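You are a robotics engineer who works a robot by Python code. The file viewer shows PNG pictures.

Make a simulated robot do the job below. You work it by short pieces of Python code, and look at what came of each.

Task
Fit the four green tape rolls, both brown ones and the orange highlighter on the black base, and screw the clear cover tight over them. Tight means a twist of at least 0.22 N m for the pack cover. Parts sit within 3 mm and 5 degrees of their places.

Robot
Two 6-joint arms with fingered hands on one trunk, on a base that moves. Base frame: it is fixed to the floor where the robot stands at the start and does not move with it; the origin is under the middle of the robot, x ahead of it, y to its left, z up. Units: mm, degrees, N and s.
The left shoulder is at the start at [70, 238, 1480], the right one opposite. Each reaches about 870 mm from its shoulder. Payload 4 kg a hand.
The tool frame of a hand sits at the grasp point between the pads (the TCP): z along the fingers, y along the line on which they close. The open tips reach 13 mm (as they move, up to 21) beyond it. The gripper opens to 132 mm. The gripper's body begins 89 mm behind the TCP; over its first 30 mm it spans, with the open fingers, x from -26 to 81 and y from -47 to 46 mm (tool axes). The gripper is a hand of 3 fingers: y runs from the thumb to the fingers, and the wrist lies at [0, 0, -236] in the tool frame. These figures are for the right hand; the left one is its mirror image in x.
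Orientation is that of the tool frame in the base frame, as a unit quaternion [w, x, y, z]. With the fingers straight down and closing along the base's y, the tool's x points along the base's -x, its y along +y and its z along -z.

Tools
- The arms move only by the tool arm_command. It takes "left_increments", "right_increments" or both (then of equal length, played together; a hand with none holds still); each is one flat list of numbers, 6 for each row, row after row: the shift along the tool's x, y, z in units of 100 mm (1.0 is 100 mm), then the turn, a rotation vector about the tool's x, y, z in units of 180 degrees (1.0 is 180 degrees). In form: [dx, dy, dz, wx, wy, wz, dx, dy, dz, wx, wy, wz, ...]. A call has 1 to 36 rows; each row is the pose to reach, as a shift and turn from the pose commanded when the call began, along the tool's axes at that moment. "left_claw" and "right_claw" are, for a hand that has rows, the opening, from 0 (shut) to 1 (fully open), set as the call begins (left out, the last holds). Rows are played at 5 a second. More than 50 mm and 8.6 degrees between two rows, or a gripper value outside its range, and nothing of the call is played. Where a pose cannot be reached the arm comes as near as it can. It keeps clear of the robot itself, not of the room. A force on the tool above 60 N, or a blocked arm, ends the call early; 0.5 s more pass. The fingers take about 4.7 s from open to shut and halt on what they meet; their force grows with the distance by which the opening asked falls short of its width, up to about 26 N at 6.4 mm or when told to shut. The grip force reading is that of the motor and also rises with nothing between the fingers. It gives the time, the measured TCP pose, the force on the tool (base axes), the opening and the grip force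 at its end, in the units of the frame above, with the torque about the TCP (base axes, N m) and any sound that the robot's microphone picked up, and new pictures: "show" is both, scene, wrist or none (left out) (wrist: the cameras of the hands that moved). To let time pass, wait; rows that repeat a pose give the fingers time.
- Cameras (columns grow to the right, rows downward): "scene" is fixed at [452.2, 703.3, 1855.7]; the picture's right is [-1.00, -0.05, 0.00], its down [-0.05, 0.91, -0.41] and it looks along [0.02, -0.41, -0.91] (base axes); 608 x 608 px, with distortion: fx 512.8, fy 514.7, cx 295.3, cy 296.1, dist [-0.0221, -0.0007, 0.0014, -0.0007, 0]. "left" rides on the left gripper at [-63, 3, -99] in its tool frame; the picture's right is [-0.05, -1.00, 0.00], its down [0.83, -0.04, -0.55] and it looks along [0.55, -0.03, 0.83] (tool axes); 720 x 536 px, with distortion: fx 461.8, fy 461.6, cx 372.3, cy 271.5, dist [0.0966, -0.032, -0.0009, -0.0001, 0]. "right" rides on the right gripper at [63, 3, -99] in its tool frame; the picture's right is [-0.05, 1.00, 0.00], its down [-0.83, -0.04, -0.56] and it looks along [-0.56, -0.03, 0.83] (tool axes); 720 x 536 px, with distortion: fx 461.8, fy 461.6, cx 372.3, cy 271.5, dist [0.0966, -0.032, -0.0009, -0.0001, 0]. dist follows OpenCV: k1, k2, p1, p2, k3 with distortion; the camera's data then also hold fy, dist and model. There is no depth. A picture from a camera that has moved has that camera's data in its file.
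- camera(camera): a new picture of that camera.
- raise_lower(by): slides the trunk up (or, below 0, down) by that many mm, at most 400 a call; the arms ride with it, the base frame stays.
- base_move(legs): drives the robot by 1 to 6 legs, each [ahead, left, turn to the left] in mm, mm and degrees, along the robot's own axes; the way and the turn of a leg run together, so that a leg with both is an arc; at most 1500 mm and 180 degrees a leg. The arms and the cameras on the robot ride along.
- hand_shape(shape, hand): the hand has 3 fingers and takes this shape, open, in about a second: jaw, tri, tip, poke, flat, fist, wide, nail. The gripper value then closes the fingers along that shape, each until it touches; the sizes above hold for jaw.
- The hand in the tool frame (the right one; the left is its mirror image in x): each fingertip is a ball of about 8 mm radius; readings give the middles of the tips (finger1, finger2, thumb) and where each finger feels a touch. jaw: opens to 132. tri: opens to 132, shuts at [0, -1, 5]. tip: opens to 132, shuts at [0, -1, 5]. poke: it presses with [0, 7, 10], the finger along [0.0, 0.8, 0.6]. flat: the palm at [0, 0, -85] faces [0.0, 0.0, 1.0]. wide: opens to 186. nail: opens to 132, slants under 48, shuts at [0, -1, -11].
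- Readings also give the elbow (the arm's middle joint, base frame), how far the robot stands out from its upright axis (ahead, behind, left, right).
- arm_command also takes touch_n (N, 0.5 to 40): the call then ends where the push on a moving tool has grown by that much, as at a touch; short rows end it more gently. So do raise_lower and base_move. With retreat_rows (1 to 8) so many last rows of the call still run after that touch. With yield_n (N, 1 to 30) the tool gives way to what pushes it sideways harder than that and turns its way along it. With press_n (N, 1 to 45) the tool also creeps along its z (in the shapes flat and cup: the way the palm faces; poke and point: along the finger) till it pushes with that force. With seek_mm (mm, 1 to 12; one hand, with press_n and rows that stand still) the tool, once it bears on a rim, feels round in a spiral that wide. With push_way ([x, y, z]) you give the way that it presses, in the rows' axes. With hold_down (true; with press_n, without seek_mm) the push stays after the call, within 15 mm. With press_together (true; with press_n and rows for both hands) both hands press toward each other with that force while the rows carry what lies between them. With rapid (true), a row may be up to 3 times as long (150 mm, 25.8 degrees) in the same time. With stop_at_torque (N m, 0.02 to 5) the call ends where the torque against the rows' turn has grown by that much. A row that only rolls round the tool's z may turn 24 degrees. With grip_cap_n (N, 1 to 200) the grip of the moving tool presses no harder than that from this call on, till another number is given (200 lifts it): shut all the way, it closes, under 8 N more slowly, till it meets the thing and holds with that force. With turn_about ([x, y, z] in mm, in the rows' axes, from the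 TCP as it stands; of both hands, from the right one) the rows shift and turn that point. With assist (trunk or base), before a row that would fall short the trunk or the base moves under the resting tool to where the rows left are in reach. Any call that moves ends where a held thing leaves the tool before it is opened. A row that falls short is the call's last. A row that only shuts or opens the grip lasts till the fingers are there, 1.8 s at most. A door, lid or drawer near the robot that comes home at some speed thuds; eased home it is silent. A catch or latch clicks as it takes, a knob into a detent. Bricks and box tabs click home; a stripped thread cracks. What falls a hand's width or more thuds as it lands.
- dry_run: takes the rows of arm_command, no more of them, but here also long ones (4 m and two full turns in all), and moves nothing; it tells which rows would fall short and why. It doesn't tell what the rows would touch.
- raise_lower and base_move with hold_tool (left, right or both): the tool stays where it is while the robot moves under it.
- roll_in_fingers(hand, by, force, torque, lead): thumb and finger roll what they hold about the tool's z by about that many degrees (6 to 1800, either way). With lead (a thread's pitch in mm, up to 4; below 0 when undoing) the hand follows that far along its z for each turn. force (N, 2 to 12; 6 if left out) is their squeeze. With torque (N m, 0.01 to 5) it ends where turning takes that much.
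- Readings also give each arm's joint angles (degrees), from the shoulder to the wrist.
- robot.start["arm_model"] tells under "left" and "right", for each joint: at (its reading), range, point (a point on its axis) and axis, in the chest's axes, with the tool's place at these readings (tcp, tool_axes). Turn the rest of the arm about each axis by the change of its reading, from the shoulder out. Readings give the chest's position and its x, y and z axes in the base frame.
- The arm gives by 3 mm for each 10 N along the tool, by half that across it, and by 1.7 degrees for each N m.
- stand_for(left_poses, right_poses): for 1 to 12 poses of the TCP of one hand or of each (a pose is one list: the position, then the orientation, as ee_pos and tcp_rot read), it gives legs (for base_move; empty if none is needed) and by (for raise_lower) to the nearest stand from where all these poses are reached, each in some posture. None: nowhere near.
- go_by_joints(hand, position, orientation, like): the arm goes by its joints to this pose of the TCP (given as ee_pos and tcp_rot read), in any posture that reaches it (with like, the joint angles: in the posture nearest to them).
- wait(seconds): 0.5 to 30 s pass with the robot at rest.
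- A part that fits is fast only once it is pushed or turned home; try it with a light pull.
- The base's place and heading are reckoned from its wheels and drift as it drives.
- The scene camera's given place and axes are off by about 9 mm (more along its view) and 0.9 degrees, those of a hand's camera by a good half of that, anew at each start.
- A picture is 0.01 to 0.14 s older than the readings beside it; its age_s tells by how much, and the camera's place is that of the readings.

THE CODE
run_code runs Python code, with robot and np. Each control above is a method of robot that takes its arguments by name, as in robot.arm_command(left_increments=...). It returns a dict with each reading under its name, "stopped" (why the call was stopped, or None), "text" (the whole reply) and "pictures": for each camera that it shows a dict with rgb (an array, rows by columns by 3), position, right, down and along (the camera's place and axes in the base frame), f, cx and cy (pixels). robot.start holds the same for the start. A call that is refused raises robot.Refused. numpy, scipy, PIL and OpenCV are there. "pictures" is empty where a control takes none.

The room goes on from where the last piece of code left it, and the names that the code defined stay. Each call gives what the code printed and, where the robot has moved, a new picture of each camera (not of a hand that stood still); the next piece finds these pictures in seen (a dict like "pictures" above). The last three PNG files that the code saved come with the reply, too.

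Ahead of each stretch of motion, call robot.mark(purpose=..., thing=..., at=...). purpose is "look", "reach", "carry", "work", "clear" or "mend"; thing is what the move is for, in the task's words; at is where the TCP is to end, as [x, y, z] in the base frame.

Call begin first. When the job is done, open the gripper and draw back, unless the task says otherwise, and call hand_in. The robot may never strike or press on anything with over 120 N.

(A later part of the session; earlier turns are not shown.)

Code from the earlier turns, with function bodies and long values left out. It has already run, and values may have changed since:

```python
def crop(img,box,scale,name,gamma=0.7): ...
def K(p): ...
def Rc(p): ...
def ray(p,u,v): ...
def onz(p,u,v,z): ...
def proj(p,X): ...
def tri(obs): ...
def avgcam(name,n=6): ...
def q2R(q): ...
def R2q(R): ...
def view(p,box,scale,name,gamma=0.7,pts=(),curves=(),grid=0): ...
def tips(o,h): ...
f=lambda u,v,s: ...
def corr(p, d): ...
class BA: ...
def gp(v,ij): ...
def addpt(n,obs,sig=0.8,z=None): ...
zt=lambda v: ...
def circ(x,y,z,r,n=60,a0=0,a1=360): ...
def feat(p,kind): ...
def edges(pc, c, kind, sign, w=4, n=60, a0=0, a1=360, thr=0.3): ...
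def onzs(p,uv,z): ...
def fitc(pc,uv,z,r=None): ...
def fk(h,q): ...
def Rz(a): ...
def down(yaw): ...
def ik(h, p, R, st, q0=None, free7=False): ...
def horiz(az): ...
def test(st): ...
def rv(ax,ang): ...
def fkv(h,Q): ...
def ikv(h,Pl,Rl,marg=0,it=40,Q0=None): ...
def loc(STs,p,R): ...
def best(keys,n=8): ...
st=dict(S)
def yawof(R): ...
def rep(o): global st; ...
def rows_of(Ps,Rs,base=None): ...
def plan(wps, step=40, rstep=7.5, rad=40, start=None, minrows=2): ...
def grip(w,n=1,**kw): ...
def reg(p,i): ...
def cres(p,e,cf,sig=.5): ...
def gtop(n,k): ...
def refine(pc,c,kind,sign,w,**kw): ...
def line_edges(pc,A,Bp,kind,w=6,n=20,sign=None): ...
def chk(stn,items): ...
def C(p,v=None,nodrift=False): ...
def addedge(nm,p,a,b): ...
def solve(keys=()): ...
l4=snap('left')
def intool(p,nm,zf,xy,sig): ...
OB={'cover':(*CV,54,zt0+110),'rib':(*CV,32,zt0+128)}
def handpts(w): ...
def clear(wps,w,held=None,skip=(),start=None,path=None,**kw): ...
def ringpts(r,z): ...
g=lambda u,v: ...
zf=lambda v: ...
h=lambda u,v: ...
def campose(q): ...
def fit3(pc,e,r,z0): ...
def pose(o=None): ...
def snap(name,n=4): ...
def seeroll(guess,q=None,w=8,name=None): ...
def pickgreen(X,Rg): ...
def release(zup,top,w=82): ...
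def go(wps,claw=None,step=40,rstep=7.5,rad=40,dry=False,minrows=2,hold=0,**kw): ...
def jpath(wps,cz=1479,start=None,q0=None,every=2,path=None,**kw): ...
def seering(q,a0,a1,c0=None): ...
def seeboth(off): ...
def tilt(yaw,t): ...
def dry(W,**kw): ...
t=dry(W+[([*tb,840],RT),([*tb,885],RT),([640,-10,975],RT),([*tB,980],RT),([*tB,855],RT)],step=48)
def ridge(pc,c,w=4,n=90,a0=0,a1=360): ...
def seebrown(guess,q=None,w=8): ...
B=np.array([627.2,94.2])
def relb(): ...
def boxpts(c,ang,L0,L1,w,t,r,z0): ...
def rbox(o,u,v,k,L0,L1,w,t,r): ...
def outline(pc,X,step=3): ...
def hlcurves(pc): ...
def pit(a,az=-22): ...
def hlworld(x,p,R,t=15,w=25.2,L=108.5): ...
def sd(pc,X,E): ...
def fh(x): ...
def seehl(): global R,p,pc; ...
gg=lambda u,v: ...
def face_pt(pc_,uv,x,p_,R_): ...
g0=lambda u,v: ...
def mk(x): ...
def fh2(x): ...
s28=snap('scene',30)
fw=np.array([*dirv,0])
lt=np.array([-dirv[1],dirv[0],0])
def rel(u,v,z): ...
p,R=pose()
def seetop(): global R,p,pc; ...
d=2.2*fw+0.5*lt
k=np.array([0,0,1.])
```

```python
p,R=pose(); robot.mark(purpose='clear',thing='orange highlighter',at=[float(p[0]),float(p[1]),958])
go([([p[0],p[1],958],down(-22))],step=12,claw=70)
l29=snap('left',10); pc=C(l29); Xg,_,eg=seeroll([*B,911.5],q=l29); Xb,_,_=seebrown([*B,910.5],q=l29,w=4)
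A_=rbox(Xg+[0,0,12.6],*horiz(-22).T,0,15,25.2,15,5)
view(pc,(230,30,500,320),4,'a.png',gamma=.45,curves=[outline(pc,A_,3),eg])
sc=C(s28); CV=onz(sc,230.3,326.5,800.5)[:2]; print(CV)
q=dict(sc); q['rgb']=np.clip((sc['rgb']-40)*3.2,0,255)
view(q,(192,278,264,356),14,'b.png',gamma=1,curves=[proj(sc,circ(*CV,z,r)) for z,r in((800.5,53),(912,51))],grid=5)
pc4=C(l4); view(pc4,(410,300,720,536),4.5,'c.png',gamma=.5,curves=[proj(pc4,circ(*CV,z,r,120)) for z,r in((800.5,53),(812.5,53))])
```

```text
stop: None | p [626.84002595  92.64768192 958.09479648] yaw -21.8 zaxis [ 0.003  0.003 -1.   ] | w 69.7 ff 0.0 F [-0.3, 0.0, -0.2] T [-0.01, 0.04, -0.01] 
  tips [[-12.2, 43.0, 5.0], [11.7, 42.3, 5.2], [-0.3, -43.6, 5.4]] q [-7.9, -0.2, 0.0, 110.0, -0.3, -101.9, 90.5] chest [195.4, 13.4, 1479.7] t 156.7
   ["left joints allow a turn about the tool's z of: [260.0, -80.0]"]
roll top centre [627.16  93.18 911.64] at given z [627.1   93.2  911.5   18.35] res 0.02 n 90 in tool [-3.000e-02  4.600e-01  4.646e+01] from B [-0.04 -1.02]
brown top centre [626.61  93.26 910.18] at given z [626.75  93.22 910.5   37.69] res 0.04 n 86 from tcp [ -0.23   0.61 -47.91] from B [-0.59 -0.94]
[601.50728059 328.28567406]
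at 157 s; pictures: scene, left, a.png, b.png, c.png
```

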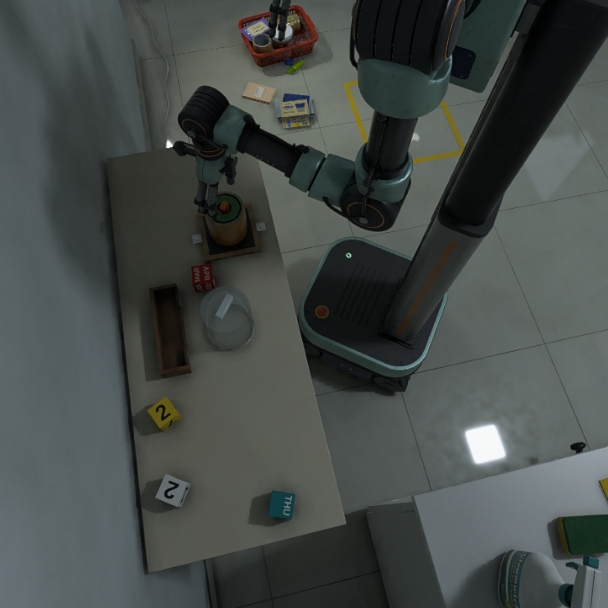

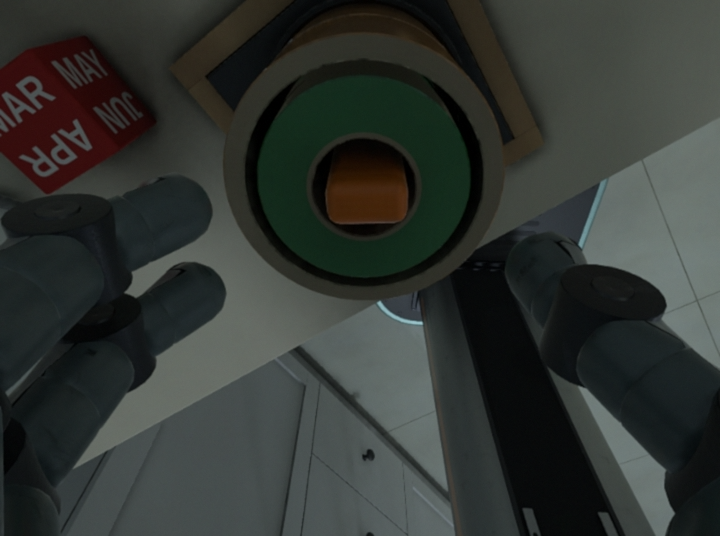

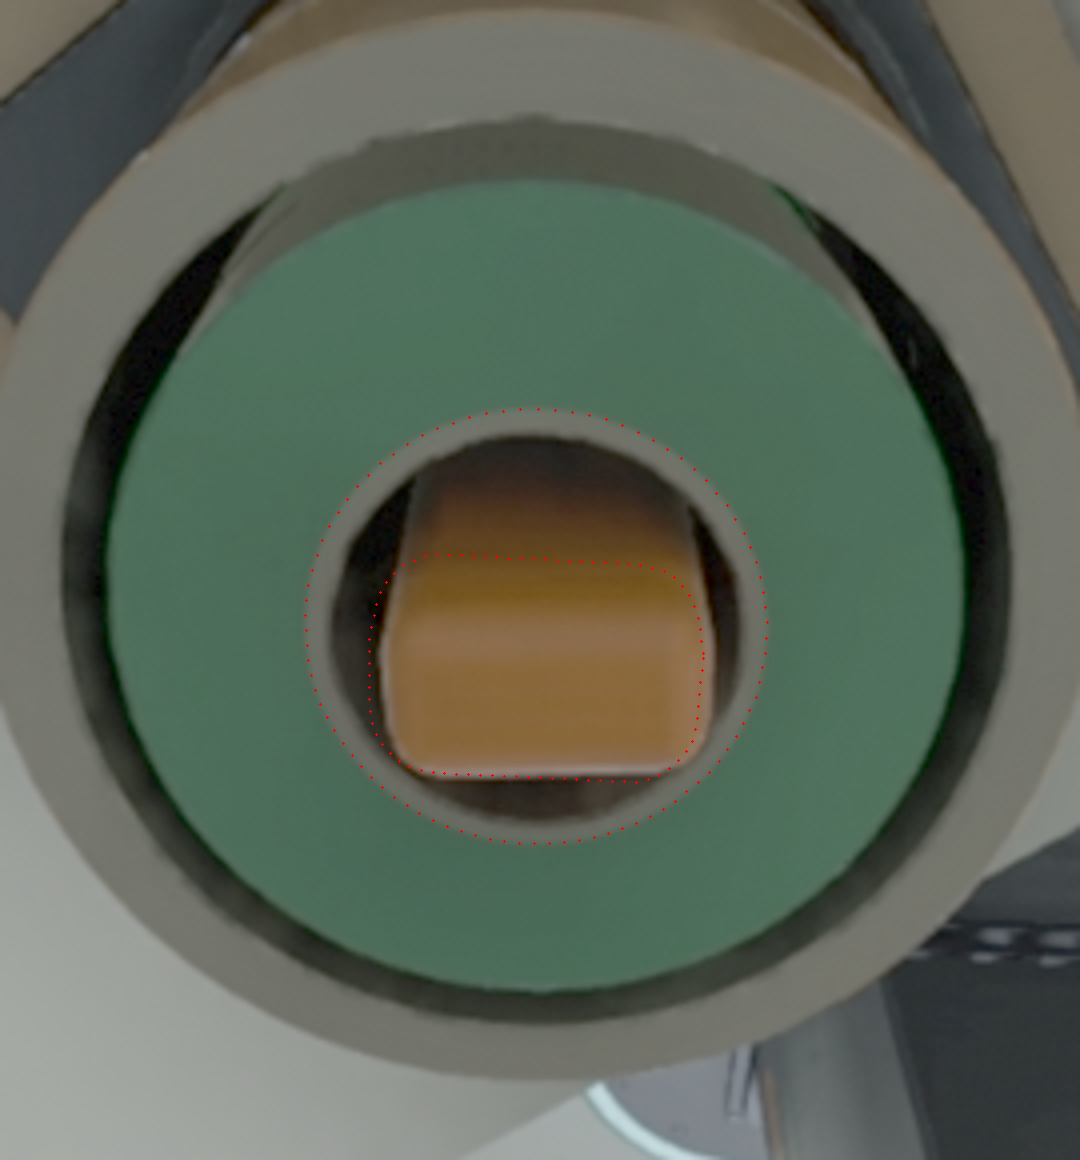

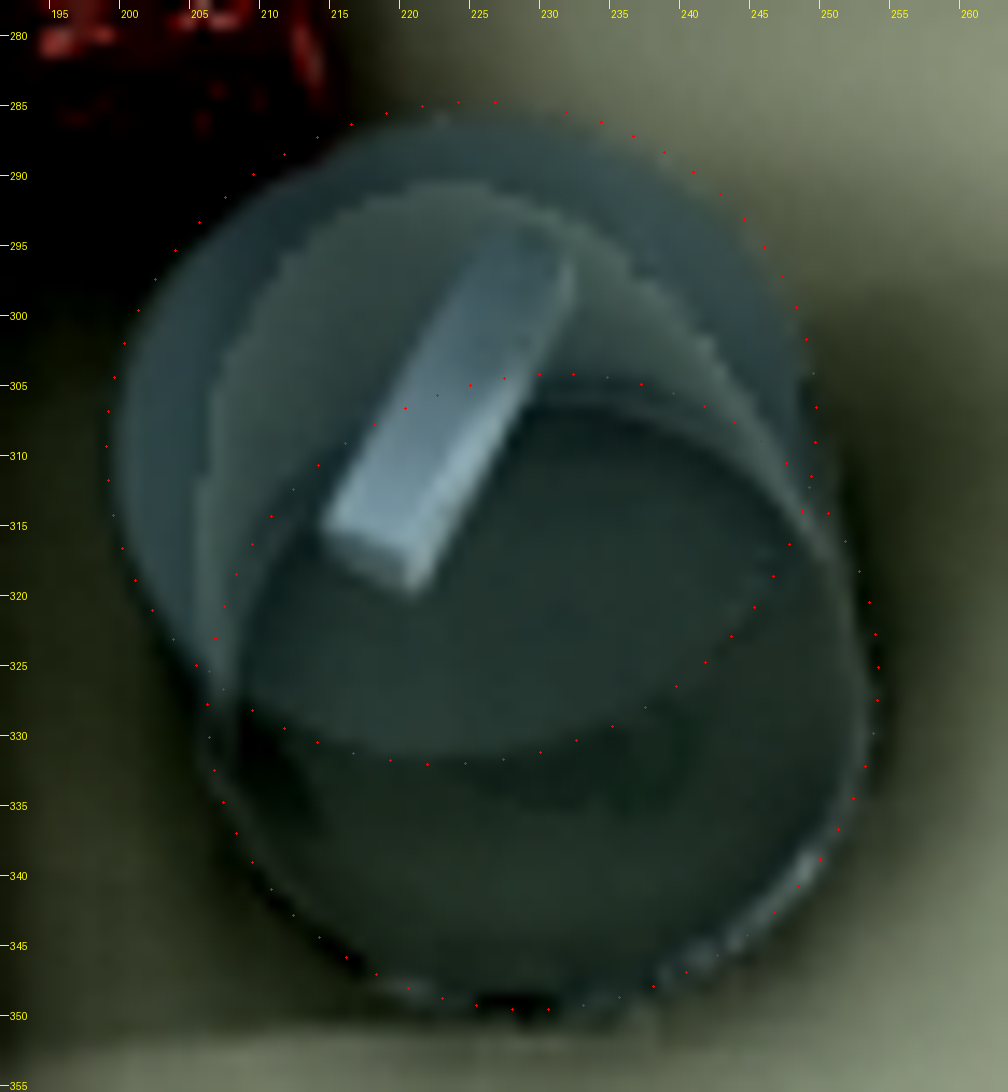

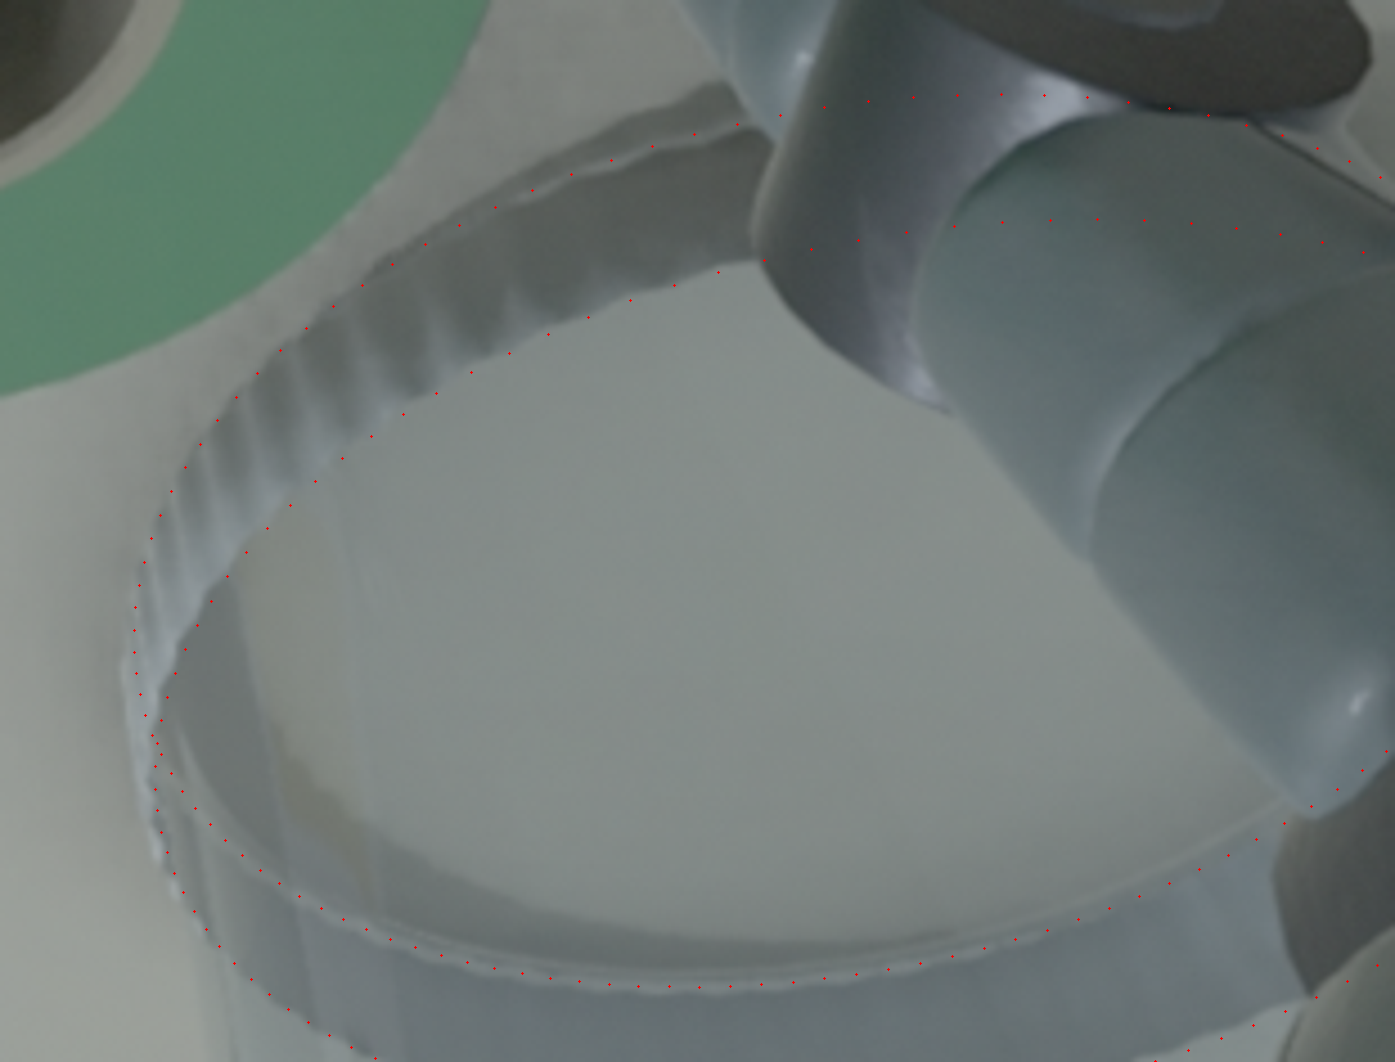

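```python
CV=np.array([601.5,328.6]); R8=down(25); R9=down(55)
W=[([*CV,952],R8)]
clear(W+[([*CV,882],R8)],120,skip=('cover',))
Wc=[([*CV,935],R8),([612,235,1014],down(42)),([*B,1018],R9)]
Q=jpath(W+[([*CV,882],R8)],every=0); jpath(Wc,start=(np.r_[CV,882],R8),q0=Q[-1],every=2)
t=dry(W+[([*CV,882],R8)]+Wc,step=48); print(t); assert t.startswith('every')
robot.mark(purpose='reach',thing='clear cover',at=[float(CV[0]),float(CV[1]),882])
go(W,claw=120,step=36)
l30=snap('left',10); pc=C(l30)
q=dict(pc); q['rgb']=np.clip((pc['rgb']-25)*2.5,0,255)
view(q,(100,0,640,420),2.5,'a.png',gamma=.8,curves=[proj(pc,circ(*CV,z,r,90)) for z,r in((800.5,53),(911.5,50))])
```

```text
clear {'rib': (11, [606.0, 288.0, 953.0]), 'red': (31, [602.0, 329.0, 882.0]), 'stack': (29, [614.0, 210.0, 955.0]), 'hl': (18, [618.0, 171.0, 956.0]), 'wall': 146}
rows 10 min [ -36.    3.   99.    2. -102.   94.] max [ -9.  58. 115.  48. -66. 155.] err 0.0
   1 [602. 329. 896.] [-32.  47. 102.  43. -67. 147.] 0.0
   3 [604. 306. 954.] [-36.  58. 113.  48. -69. 162.] 0.0
   5 [ 611.  247. 1001.] [-24.  45. 120.  41. -90. 172.] 10.6
   7 [ 619.  173. 1016.] [ -13.   23.  123.   23. -107.  172.] 4.2
   9 [ 626.  108. 1018.] [  -6.    4.  119.    4. -113.  168.] 0.0
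   10 [ 627.   94. 1018.] [  -5.    0.  118.    1. -113.  168.] 0.0
rows 10 min [ -36.    0.  102.    1. -113.  147.] max [ -5.  58. 123.  48. -66. 172.] err 12.9
left hand would fall short: row 12, 13 (row 12: joint 6 at its end (1 is at the shoulder); short by 35.0 mm and 5.0 degrees; another posture of the ar
Traceback (most recent call last):
  File "code83", line 6, in <module>
    t=dry(W+[([*CV,882],R8)]+Wc,step=48); print(t); assert t.startswith('every')
                                                           ~~~~~~~~~~~~^^^^^^^^^
AssertionError
at 157 s; pictures: scene
```

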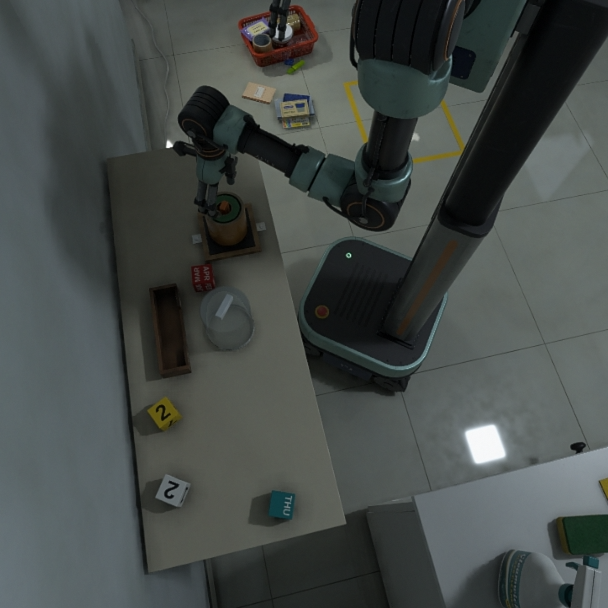

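```python
R8=down(15); R9=down(52)
W=[([*CV,955],R8)]
Wc=[([*CV,935],R8),([612,235,1012],down(28)),([*B,1016],R9)]
clear(W+[([*CV,880],R8)],120,skip=('cover',))
t=dry(W+[([*CV,880],R8)]+Wc,step=48); print(t); assert t.startswith('every')
robot.mark(purpose='reach',thing='clear cover',at=[float(CV[0]),float(CV[1]),880])
go(W,claw=120,step=36)
l30=snap('left',10); pc=C(l30)
q=dict(pc); q['rgb']=np.clip((pc['rgb']-25)*2.5,0,255)
view(q,(100,0,640,420),2.5,'a.png',gamma=.8,curves=[proj(pc,circ(*CV,z,r,90)) for z,r in((800.5,53),(911.5,50))])
```

```text
clear {'rib': (14, [606.0, 290.0, 956.0]), 'red': (33, [602.0, 329.0, 880.0]), 'stack': (31, [615.0, 202.0, 957.0]), 'hl': (20, [619.0, 162.0, 957.0]), 'wall': 144}
every row is in reach
stop: None | p [601.88367533 328.65691051 954.44705358] yaw 15.0 zaxis [-0.    -0.007 -1.   ] | w 121.0 ff 0.0 F [-0.3, -0.3, -0.7] T [0.03, 0.02, -0.01] 
  tips [[-12.9, 67.9, 6.3], [12.7, 67.9, 5.2], [-0.5, -69.2, 4.8]] q [-42.0, 66.9, 0.0, 112.4, 52.7, -59.1, 151.2] chest [194.6, 15.5, 1479.8] t 159.1
   ["left joints allow a turn about the tool's z of: [320.0, -20.0]"]
at 159 s; pictures: scene, left, a.png
```

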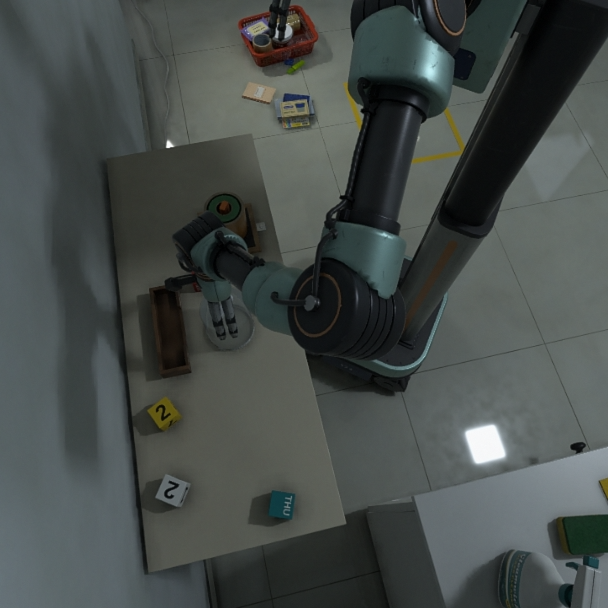

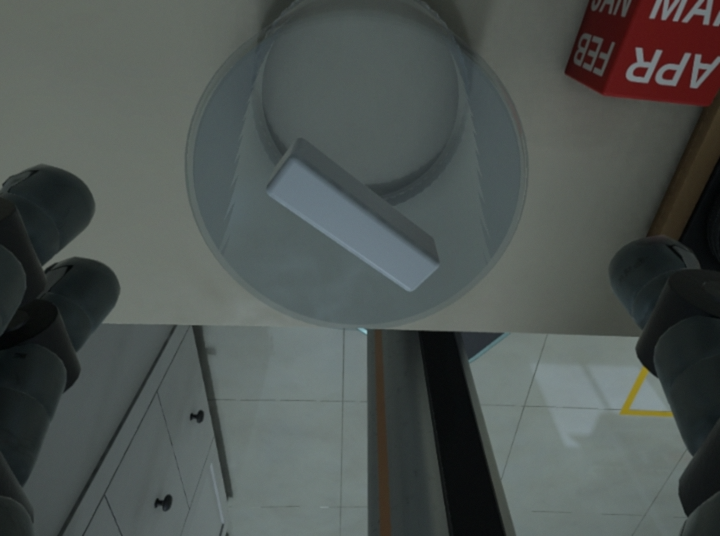

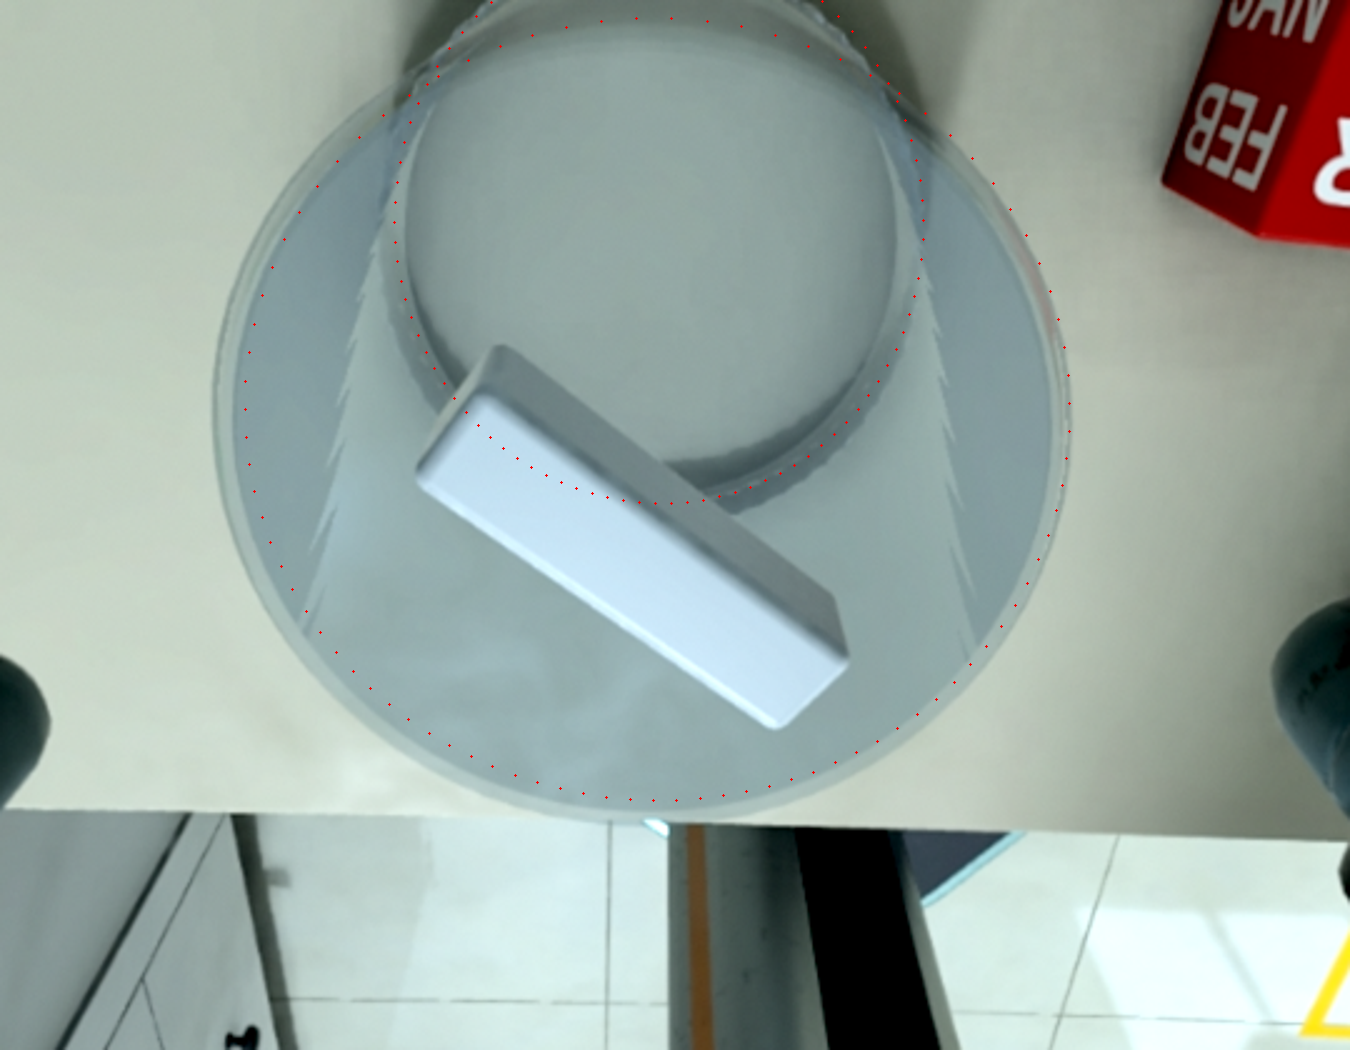

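```python
gg=lambda u,v:(100+u/2.5-.5,v/2.5-.5)
Et=np.array([gg(*a) for a in[(212,410),(228,290),(290,165),(232,540),(320,685),(450,780),(650,822),(850,785),(985,675),(1055,540),(1073,430),(1045,280),(965,160)]])
Ei=np.array([gg(*a) for a in[(406,230),(420,320),(458,385),(670,460),(760,440),(850,375),(890,280),(895,210)]])
for z in(910,913,916): print(fitc(pc,Et,z))
ci=fitc(pc,Ei,801); print(ci)
for z in(925,928,931): X=onzs(pc,[gg(*a) for a in[(483,388),(413,475),(777,733),(853,660)]],z); print('rib',X.mean(0),np.linalg.norm(X[0]-X[1]),np.linalg.norm(X[1]-X[2]))
CV=(fitc(pc,Et,913)[0][:2]+ci[0][:2])/2; print(CV); assert np.linalg.norm(CV-[601.5,328.6])<4
tc=CV-(R8@[0,-.5,0])[:2]
go([([*tc,925],R8),([*tc,880],R8)],step=20,claw=110,rad=15)
l31=snap('left',10); pc=C(l31)
q=dict(pc); q['rgb']=np.clip((pc['rgb']-20)*2.5,0,255)
view(q,(0,0,720,536),2,'a.png',gamma=.8,curves=[proj(pc,circ(*CV,z,r,90)) for z,r in((801,ci[0][3]),(913,51))])
```

```text
(array([598.1928693 , 329.48218496, 910.        ,  53.21566595]), 0.22216312199476107)
(array([599.53490757, 329.85744758, 913.        ,  52.03902864]), 0.21685954276478014)
(array([600.87694893, 330.23271338, 916.        ,  50.86238076]), 0.21156278366519388)
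(array([605.90931384, 332.98722926, 801.        ,  49.9133601 ]), 0.9472868237671221)
rib [596.39478213 329.00391021 925.        ] 13.122088918786233 55.27239938678658
rib [597.94891224 329.43838682 928.        ] 12.795575150012441 53.8970696245332
rib [599.50304235 329.87286344 931.        ] 12.469061381238797 52.52173986227979
[602.7221107  331.42233842]
stop: None | p [601.24967526 334.66501478 878.68848526] yaw 14.9 zaxis [-0.002  0.002 -1.   ] | w 110.9 ff 0.1 F [-0.1, 0.0, -0.1] T [0.0, 0.01, -0.02] 
  tips [[-12.1, 62.4, 5.9], [11.7, 63.2, 5.1], [0.5, -63.9, 4.0]] q [-30.8, 44.2, 0.0, 98.6, 41.1, -65.6, 133.9] chest [194.5, 15.4, 1479.8] t 160.8
   ["left joints allow a turn about the tool's z of: [300.0, -30.0]"]
at 161 s; pictures: scene, left, a.png
```

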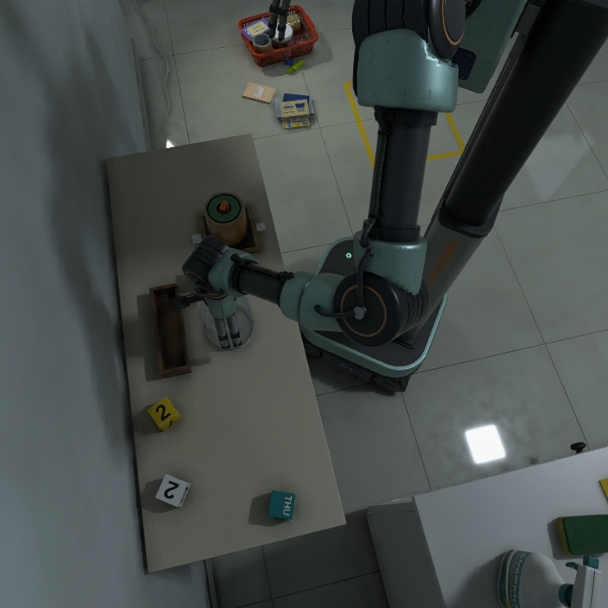

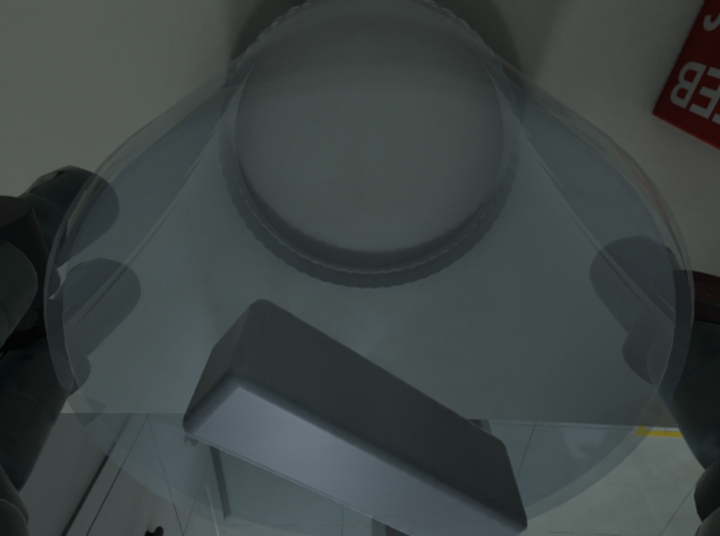

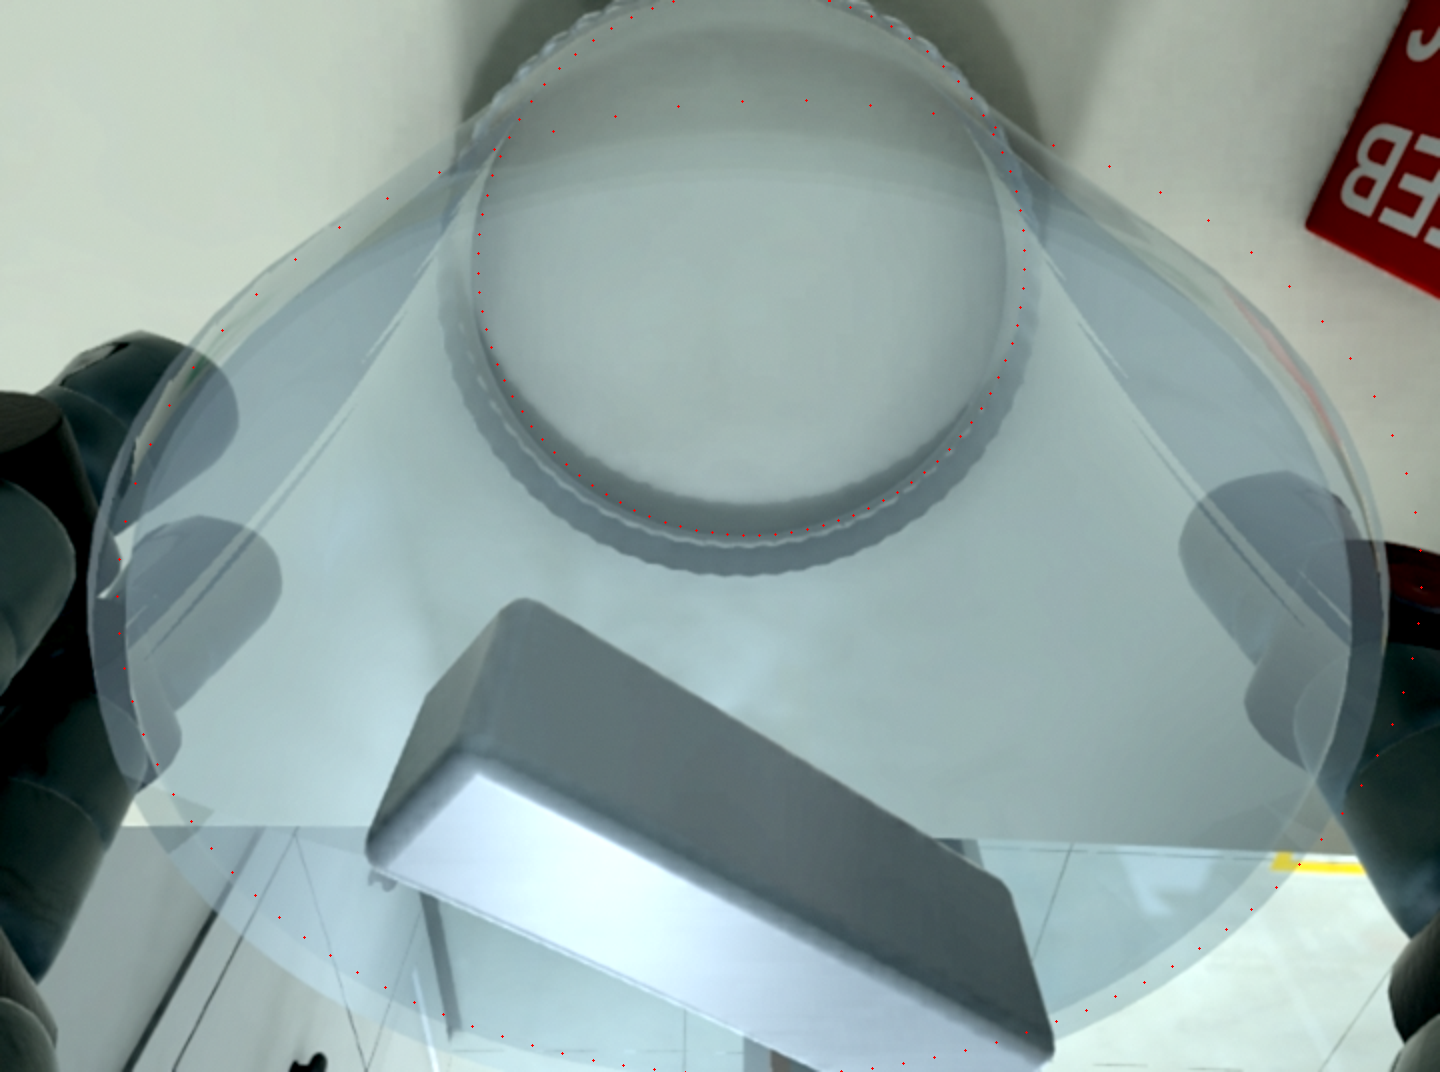

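```python
Et2=np.array([f(*a,2) for a in[(88,610),(103,490),(150,395),(215,310),(100,720),(165,870),(300,985),(1390,620),(1372,490),(1310,370),(1375,730),(1310,870),(1180,980),(740,130)]])
p,R=pose()
for z in(911,912,913,914):
    c,res=fitc(pc,Et2,z); print(c.round(2),round(res,2),(R.T@(c[:3]-p)).round(2))
Ek=np.array([f(*a,2) for a in[(440,300),(465,410),(530,500),(630,558),(740,576),(850,558),(950,497),(1015,405),(1040,300),(530,58),(590,14),(890,14),(950,62)]])
for z in(810,813,816): c,res=fitc(pc,Ek,z); print('collar',c.round(2),round(res,2),(R.T@(c[:3]-p)).round(2))
```

```text
[596.28 331.72 911.    54.87] 0.35 [  5.61  -1.5  -32.31]
[597.33 332.06 912.    53.93] 0.35 [  4.5   -1.44 -33.31]
[598.39 332.4  913.    53.  ] 0.34 [  3.4   -1.39 -34.31]
[599.45 332.73 914.    52.07] 0.34 [  2.29  -1.33 -35.31]
collar [600.6  333.12 810.    53.34] 0.1 [ 0.91 -1.47 68.69]
collar [601.69 333.47 813.    52.34] 0.1 [-0.22 -1.41 65.69]
collar [602.78 333.81 816.    51.33] 0.09 [-1.35 -1.35 62.68]
at 161 s; pictures: none, as the robot has not moved
```

```python
grip(91.5,grip_cap_n=8)
l32=snap('left',10); pc=C(l32); p,R=pose()
def seecover(q,offc):
    pc=C(q); p,R=q['pose']; c0=p+R@offc; y=yawof(R)
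    e=edges(pc,[*c0,52.5],'gray',1,6,n=40,a0=y+180-75,a1=y+180+75); c,res=fitc(pc,e,c0[2],52.5)
    print('collar',c.round(2),round(res,2),len(e),'in tool',(R.T@(c[:3]-p)).round(2)); return c,e
c,e=seecover(l32,np.array([0,-1.2,66.2])); offc=R.T@(c[:3]-p); RH=R
q=dict(pc); q['rgb']=np.clip((pc['rgb']-20)*2.5,0,255)
view(q,(0,0,720,536),2,'a.png',gamma=.8,curves=[e,proj(pc,circ(*c[:2],915.3,50.8,90))])
```

```text
stop: None | p [601.37982881 334.98027133 878.64783849] yaw 14.9 zaxis [-0.002  0.003 -1.   ] | w 99.3 ff 7.7 F [-0.2, -0.3, -0.1] T [0.02, 0.02, 0.0] 
  tips [[-12.0, 56.7, 4.9], [11.9, 56.6, 5.1], [0.6, -59.2, 5.1]] q [-30.8, 44.2, 0.0, 98.6, 41.1, -65.6, 133.9] chest [194.5, 15.3, 1479.8] t 162.1
   ['left_mean force: [0.07, -0.34, 0.04]', 'left_touch: [[-11.1, 51.3, 4.7], [9.9, 50.5, 5.1], [-0.4, -51.4, 3.2]]', "left joints allow a turn about the tool's z of: [300.0, -30.0]"]
collar [601.18 335.18 812.44  52.5 ] 0.13 40 in tool [8.00e-02 3.00e-02 6.62e+01]
at 162 s; pictures: scene, left, a.png
```

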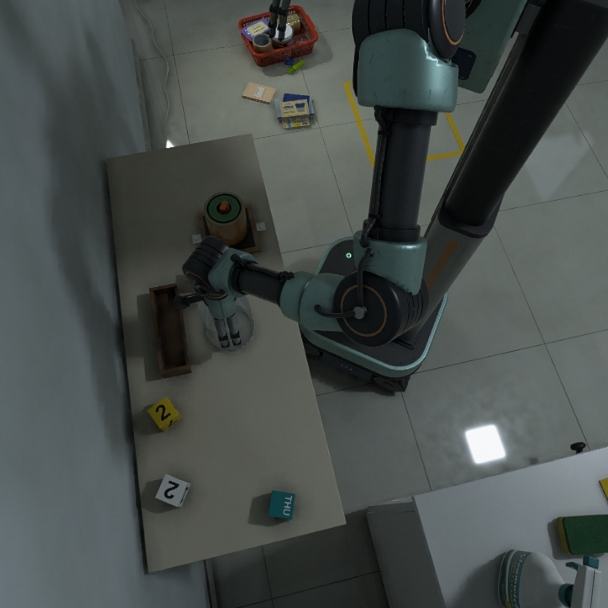

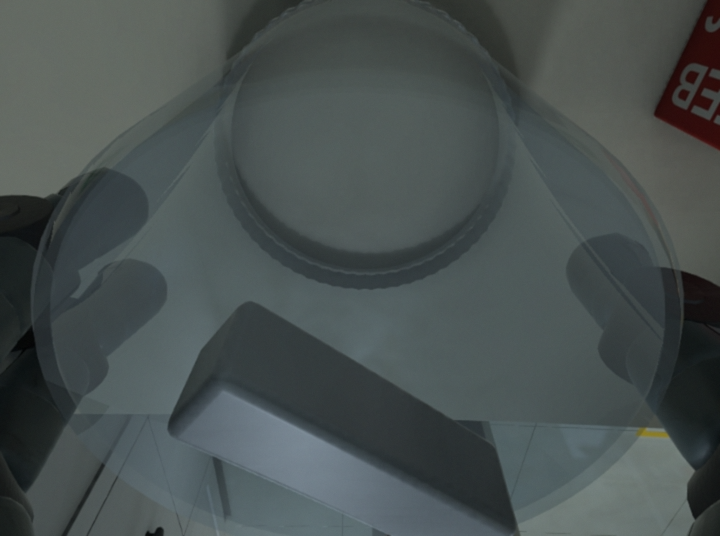

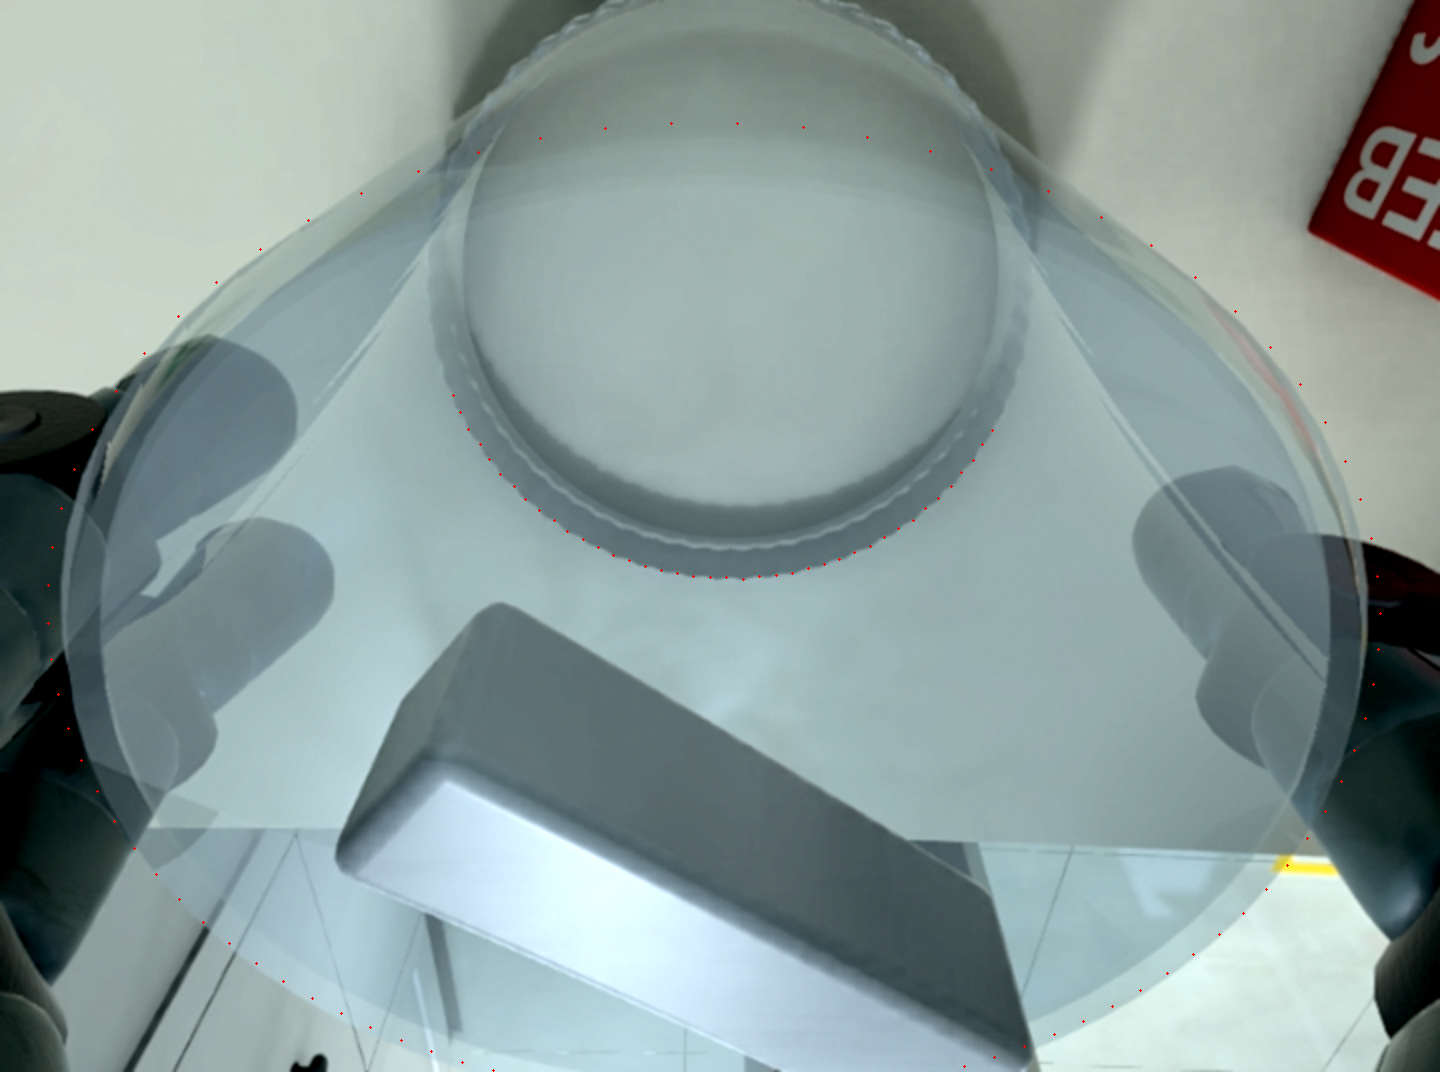

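```python
B=np.array([627.0,93.8]); rz=lambda a:Rz(a-14.9)@RH
robot.mark(purpose='carry',thing='clear cover',at=[float(B[0]),float(B[1]),897])
Wc=[([p[0],p[1],930],RH),([612,240,1012],rz(28)),([*B,1016],rz(52))]
clear(Wc,98,ringpts(53,78),skip=('cover','rib'))
go(Wc,step=28); OB.pop('cover'); OB.pop('rib')
def relc(show=True):
    global pc,p,R
    q=snap('left',10); pc=C(q); p,R=q['pose']; Xg,_,eg=seeroll([*B,911.3],q=q,w=10); cb=p+R@offc
    print('cover collar',cb.round(2),'minus green',(cb[:2]-Xg[:2]).round(2),'axis',(R@RH.T@[0,0,1]).round(4))
    qq=dict(pc); qq['rgb']=np.clip((pc['rgb']-15)*2.5,0,255)
    view(qq,(0,0,720,536),2,'a.png',gamma=.8,curves=[eg,E32],pts=RIB); return Xg,cb,q
E32=e; RIB=[f(*a,2) for a in[(497,602),(335,858),(985,885)]]
Xg,cb,q=relc()
```

```text
clear {'red': (36, [604.0, 311.0, 951.0]), 'tray3': (38, [601.0, 335.0, 882.0]), 'stack': (23, [617.0, 193.0, 1013.0]), 'hl': (12, [621.0, 154.0, 1014.0]), 'wall': 143}
stop: None | p [ 626.96705442   91.05224541 1016.91764361] yaw 52.1 zaxis [-0.002  0.005 -1.   ] | w 97.8 ff 8.0 F [0.8, 0.4, -0.1] T [-0.05, 0.0, -0.03] 
  tips [[-12.0, 56.7, 4.9], [11.9, 56.6, 5.1], [0.6, -59.2, 5.1]] q [-5.3, -0.6, 0.0, 118.3, -0.9, -113.1, 164.0] chest [194.7, 13.5, 1480.3] t 165.4
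   ['left_touch: [[-11.6, 51.2, 4.3], [9.6, 51.4, 5.2], [0.3, -52.0, 4.5]]', "left joints allow a turn about the tool's z of: [330.0, 0.0]"]
roll top centre [625.6   93.74 911.17] at given z [625.65  93.8  911.3   18.3 ] res 0.07 n 80 in tool [ -1.     2.2  105.76] from B [-1.4  -0.06]
cover collar [626.74  91.35 950.71] minus green [ 1.14 -2.38] axis [-8.e-04 -4.e-03  1.e+00]
at 165 s; pictures: scene, left, a.png
```

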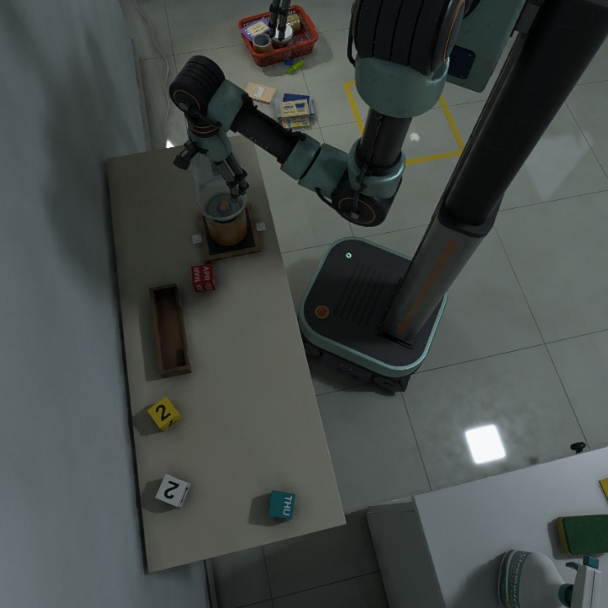

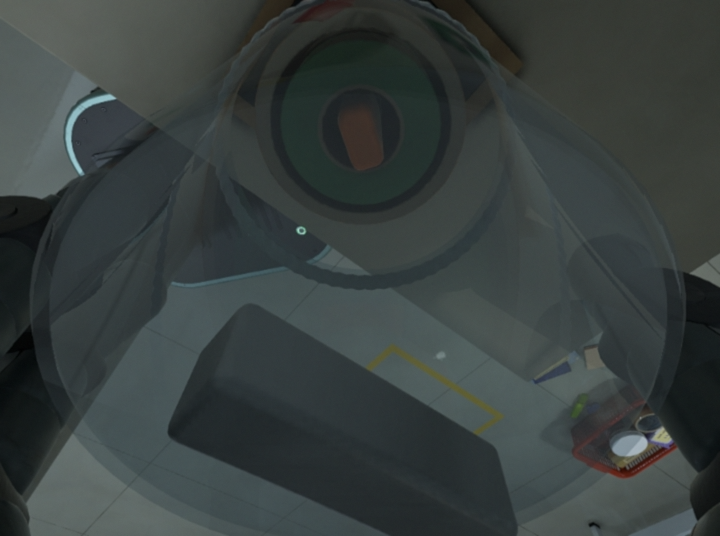

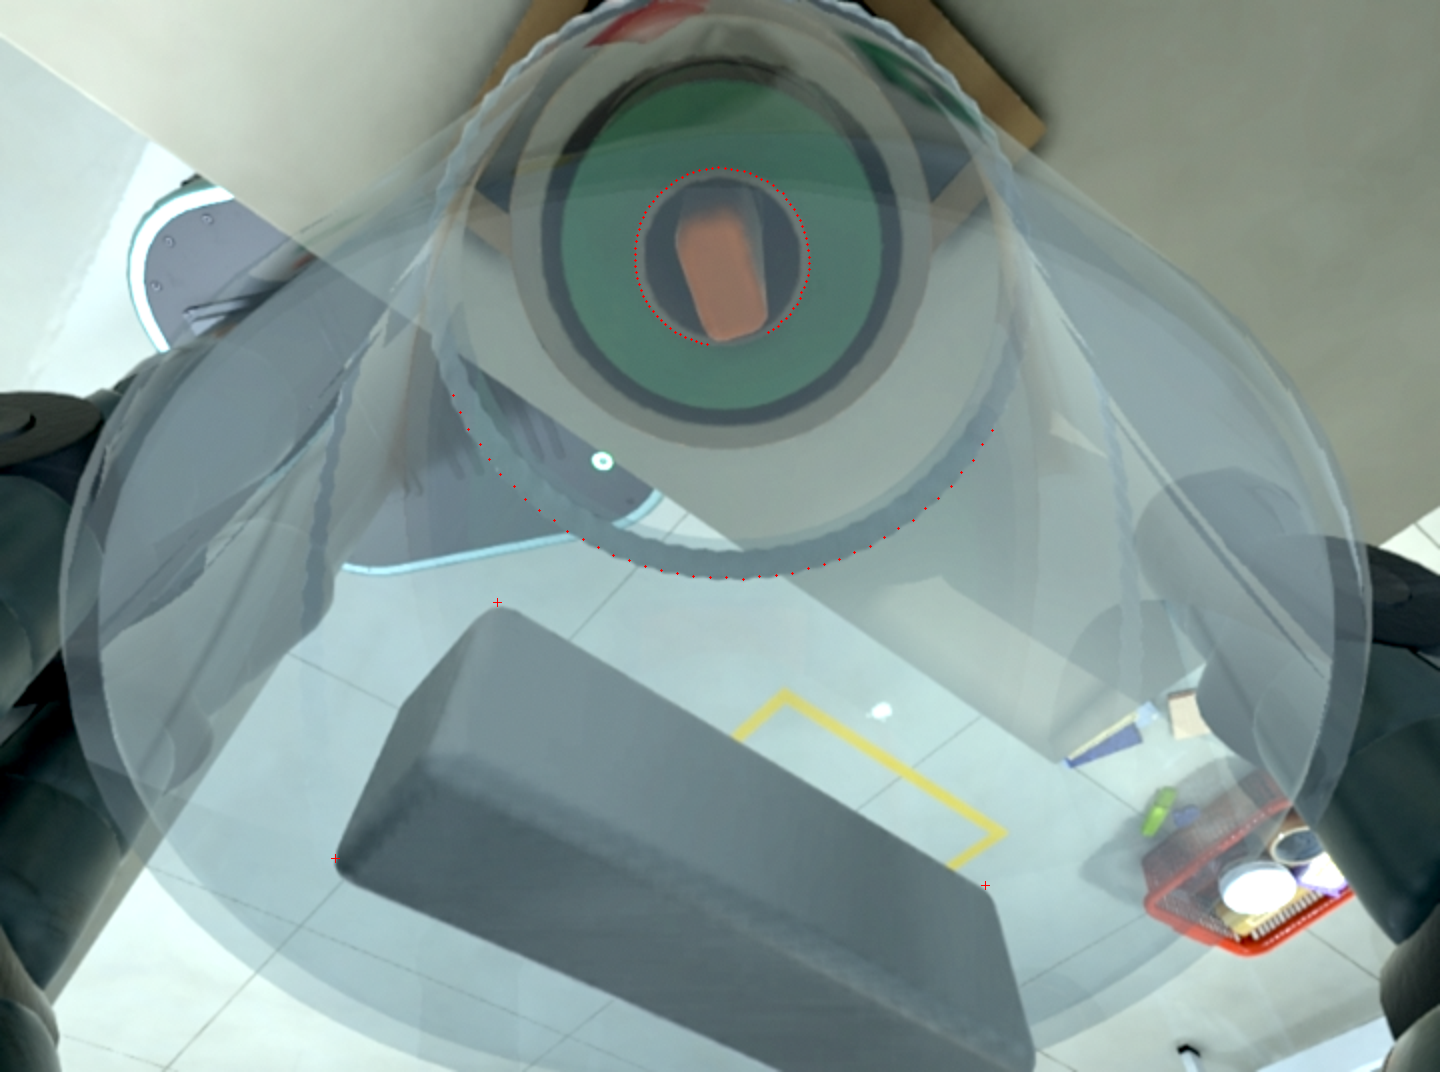

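```python
d=(Xg[:2]-cb[:2]-[.1,.1])*.9; RV=rz(52)
go([([p[0]+d[0],p[1]+d[1],1004],RV),([p[0]+d[0],p[1]+d[1],980],RV)],step=5,touch_n=2)
Xg,cb,q=relc(); d=(Xg[:2]-cb[:2]-[.2,.2])*.7
assert st['stopped'] is None and np.linalg.norm(d)<2.2
go([([p[0]+d[0],p[1]+d[1],968],RV),([p[0]+d[0],p[1]+d[1],909],RV)],step=5,touch_n=2)
Xg,cb,q=relc(); s=snap('scene',15); sc=C(s)
view(sc,(190,185,270,265),12,'b.png',gamma=.45)
```

```text
stop: None | p [626.67086126  93.77081238 980.03996411] yaw 52.0 zaxis [-0.004 -0.    -1.   ] | w 97.4 ff 7.8 F [-0.5, 0.5, -0.6] T [0.0, -0.01, -0.03] 
  tips [[-12.3, 55.7, 5.9], [11.4, 56.3, 4.7], [0.1, -60.0, 4.4]] q [-7.2, 0.4, 0.0, 113.3, 0.6, -106.1, 164.6] chest [194.5, 13.7, 1480.3] t 167.8
   ['left_touch: [[-10.4, 49.4, 4.7], [10.2, 49.9, 5.5], [-0.3, -52.6, 2.2]]', "left joints allow a turn about the tool's z of: [330.0, 0.0]"]
roll top centre [626.49  94.13 911.28] at given z [626.51  94.17 911.3   18.31] res 0.07 n 85 in tool [-0.34  0.18 68.76] from B [-0.51  0.33]
cover collar [626.36  93.72 913.84] minus green [-0.13 -0.41] axis [5.0e-04 1.4e-03 1.0e+00]
stop: None | p [626.80396964  93.40950018 908.60180949] yaw 52.0 zaxis [-0.004 -0.003 -1.   ] | w 97.4 ff 7.9 F [0.2, 1.4, -0.7] T [0.01, 0.03, -0.03] 
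  tips [[-12.3, 55.7, 5.9], [11.4, 56.3, 4.7], [0.1, -60.0, 4.4]] q [-8.1, 0.2, 0.0, 101.3, 0.4, -93.3, 164.5] chest [194.5, 13.7, 1480.3] t 171.5
   ['left_touch: [[-11.4, 49.3, 5.4], [9.2, 50.2, 5.3], [0.1, -53.0, 2.9]]', "left joints allow a turn about the tool's z of: [330.0, 0.0]"]
roll top centre [626.38  94.11 910.09] at given z [626.86  94.75 911.3   18.09] res 0.04 n 78 in tool [-0.29  0.77 -1.49] from B [-0.62  0.31]
cover collar [626.45  93.18 842.4 ] minus green [ 0.06 -0.94] axis [0.0012 0.0041 1.    ]
at 172 s; pictures: scene, left, a.png, b.png
```

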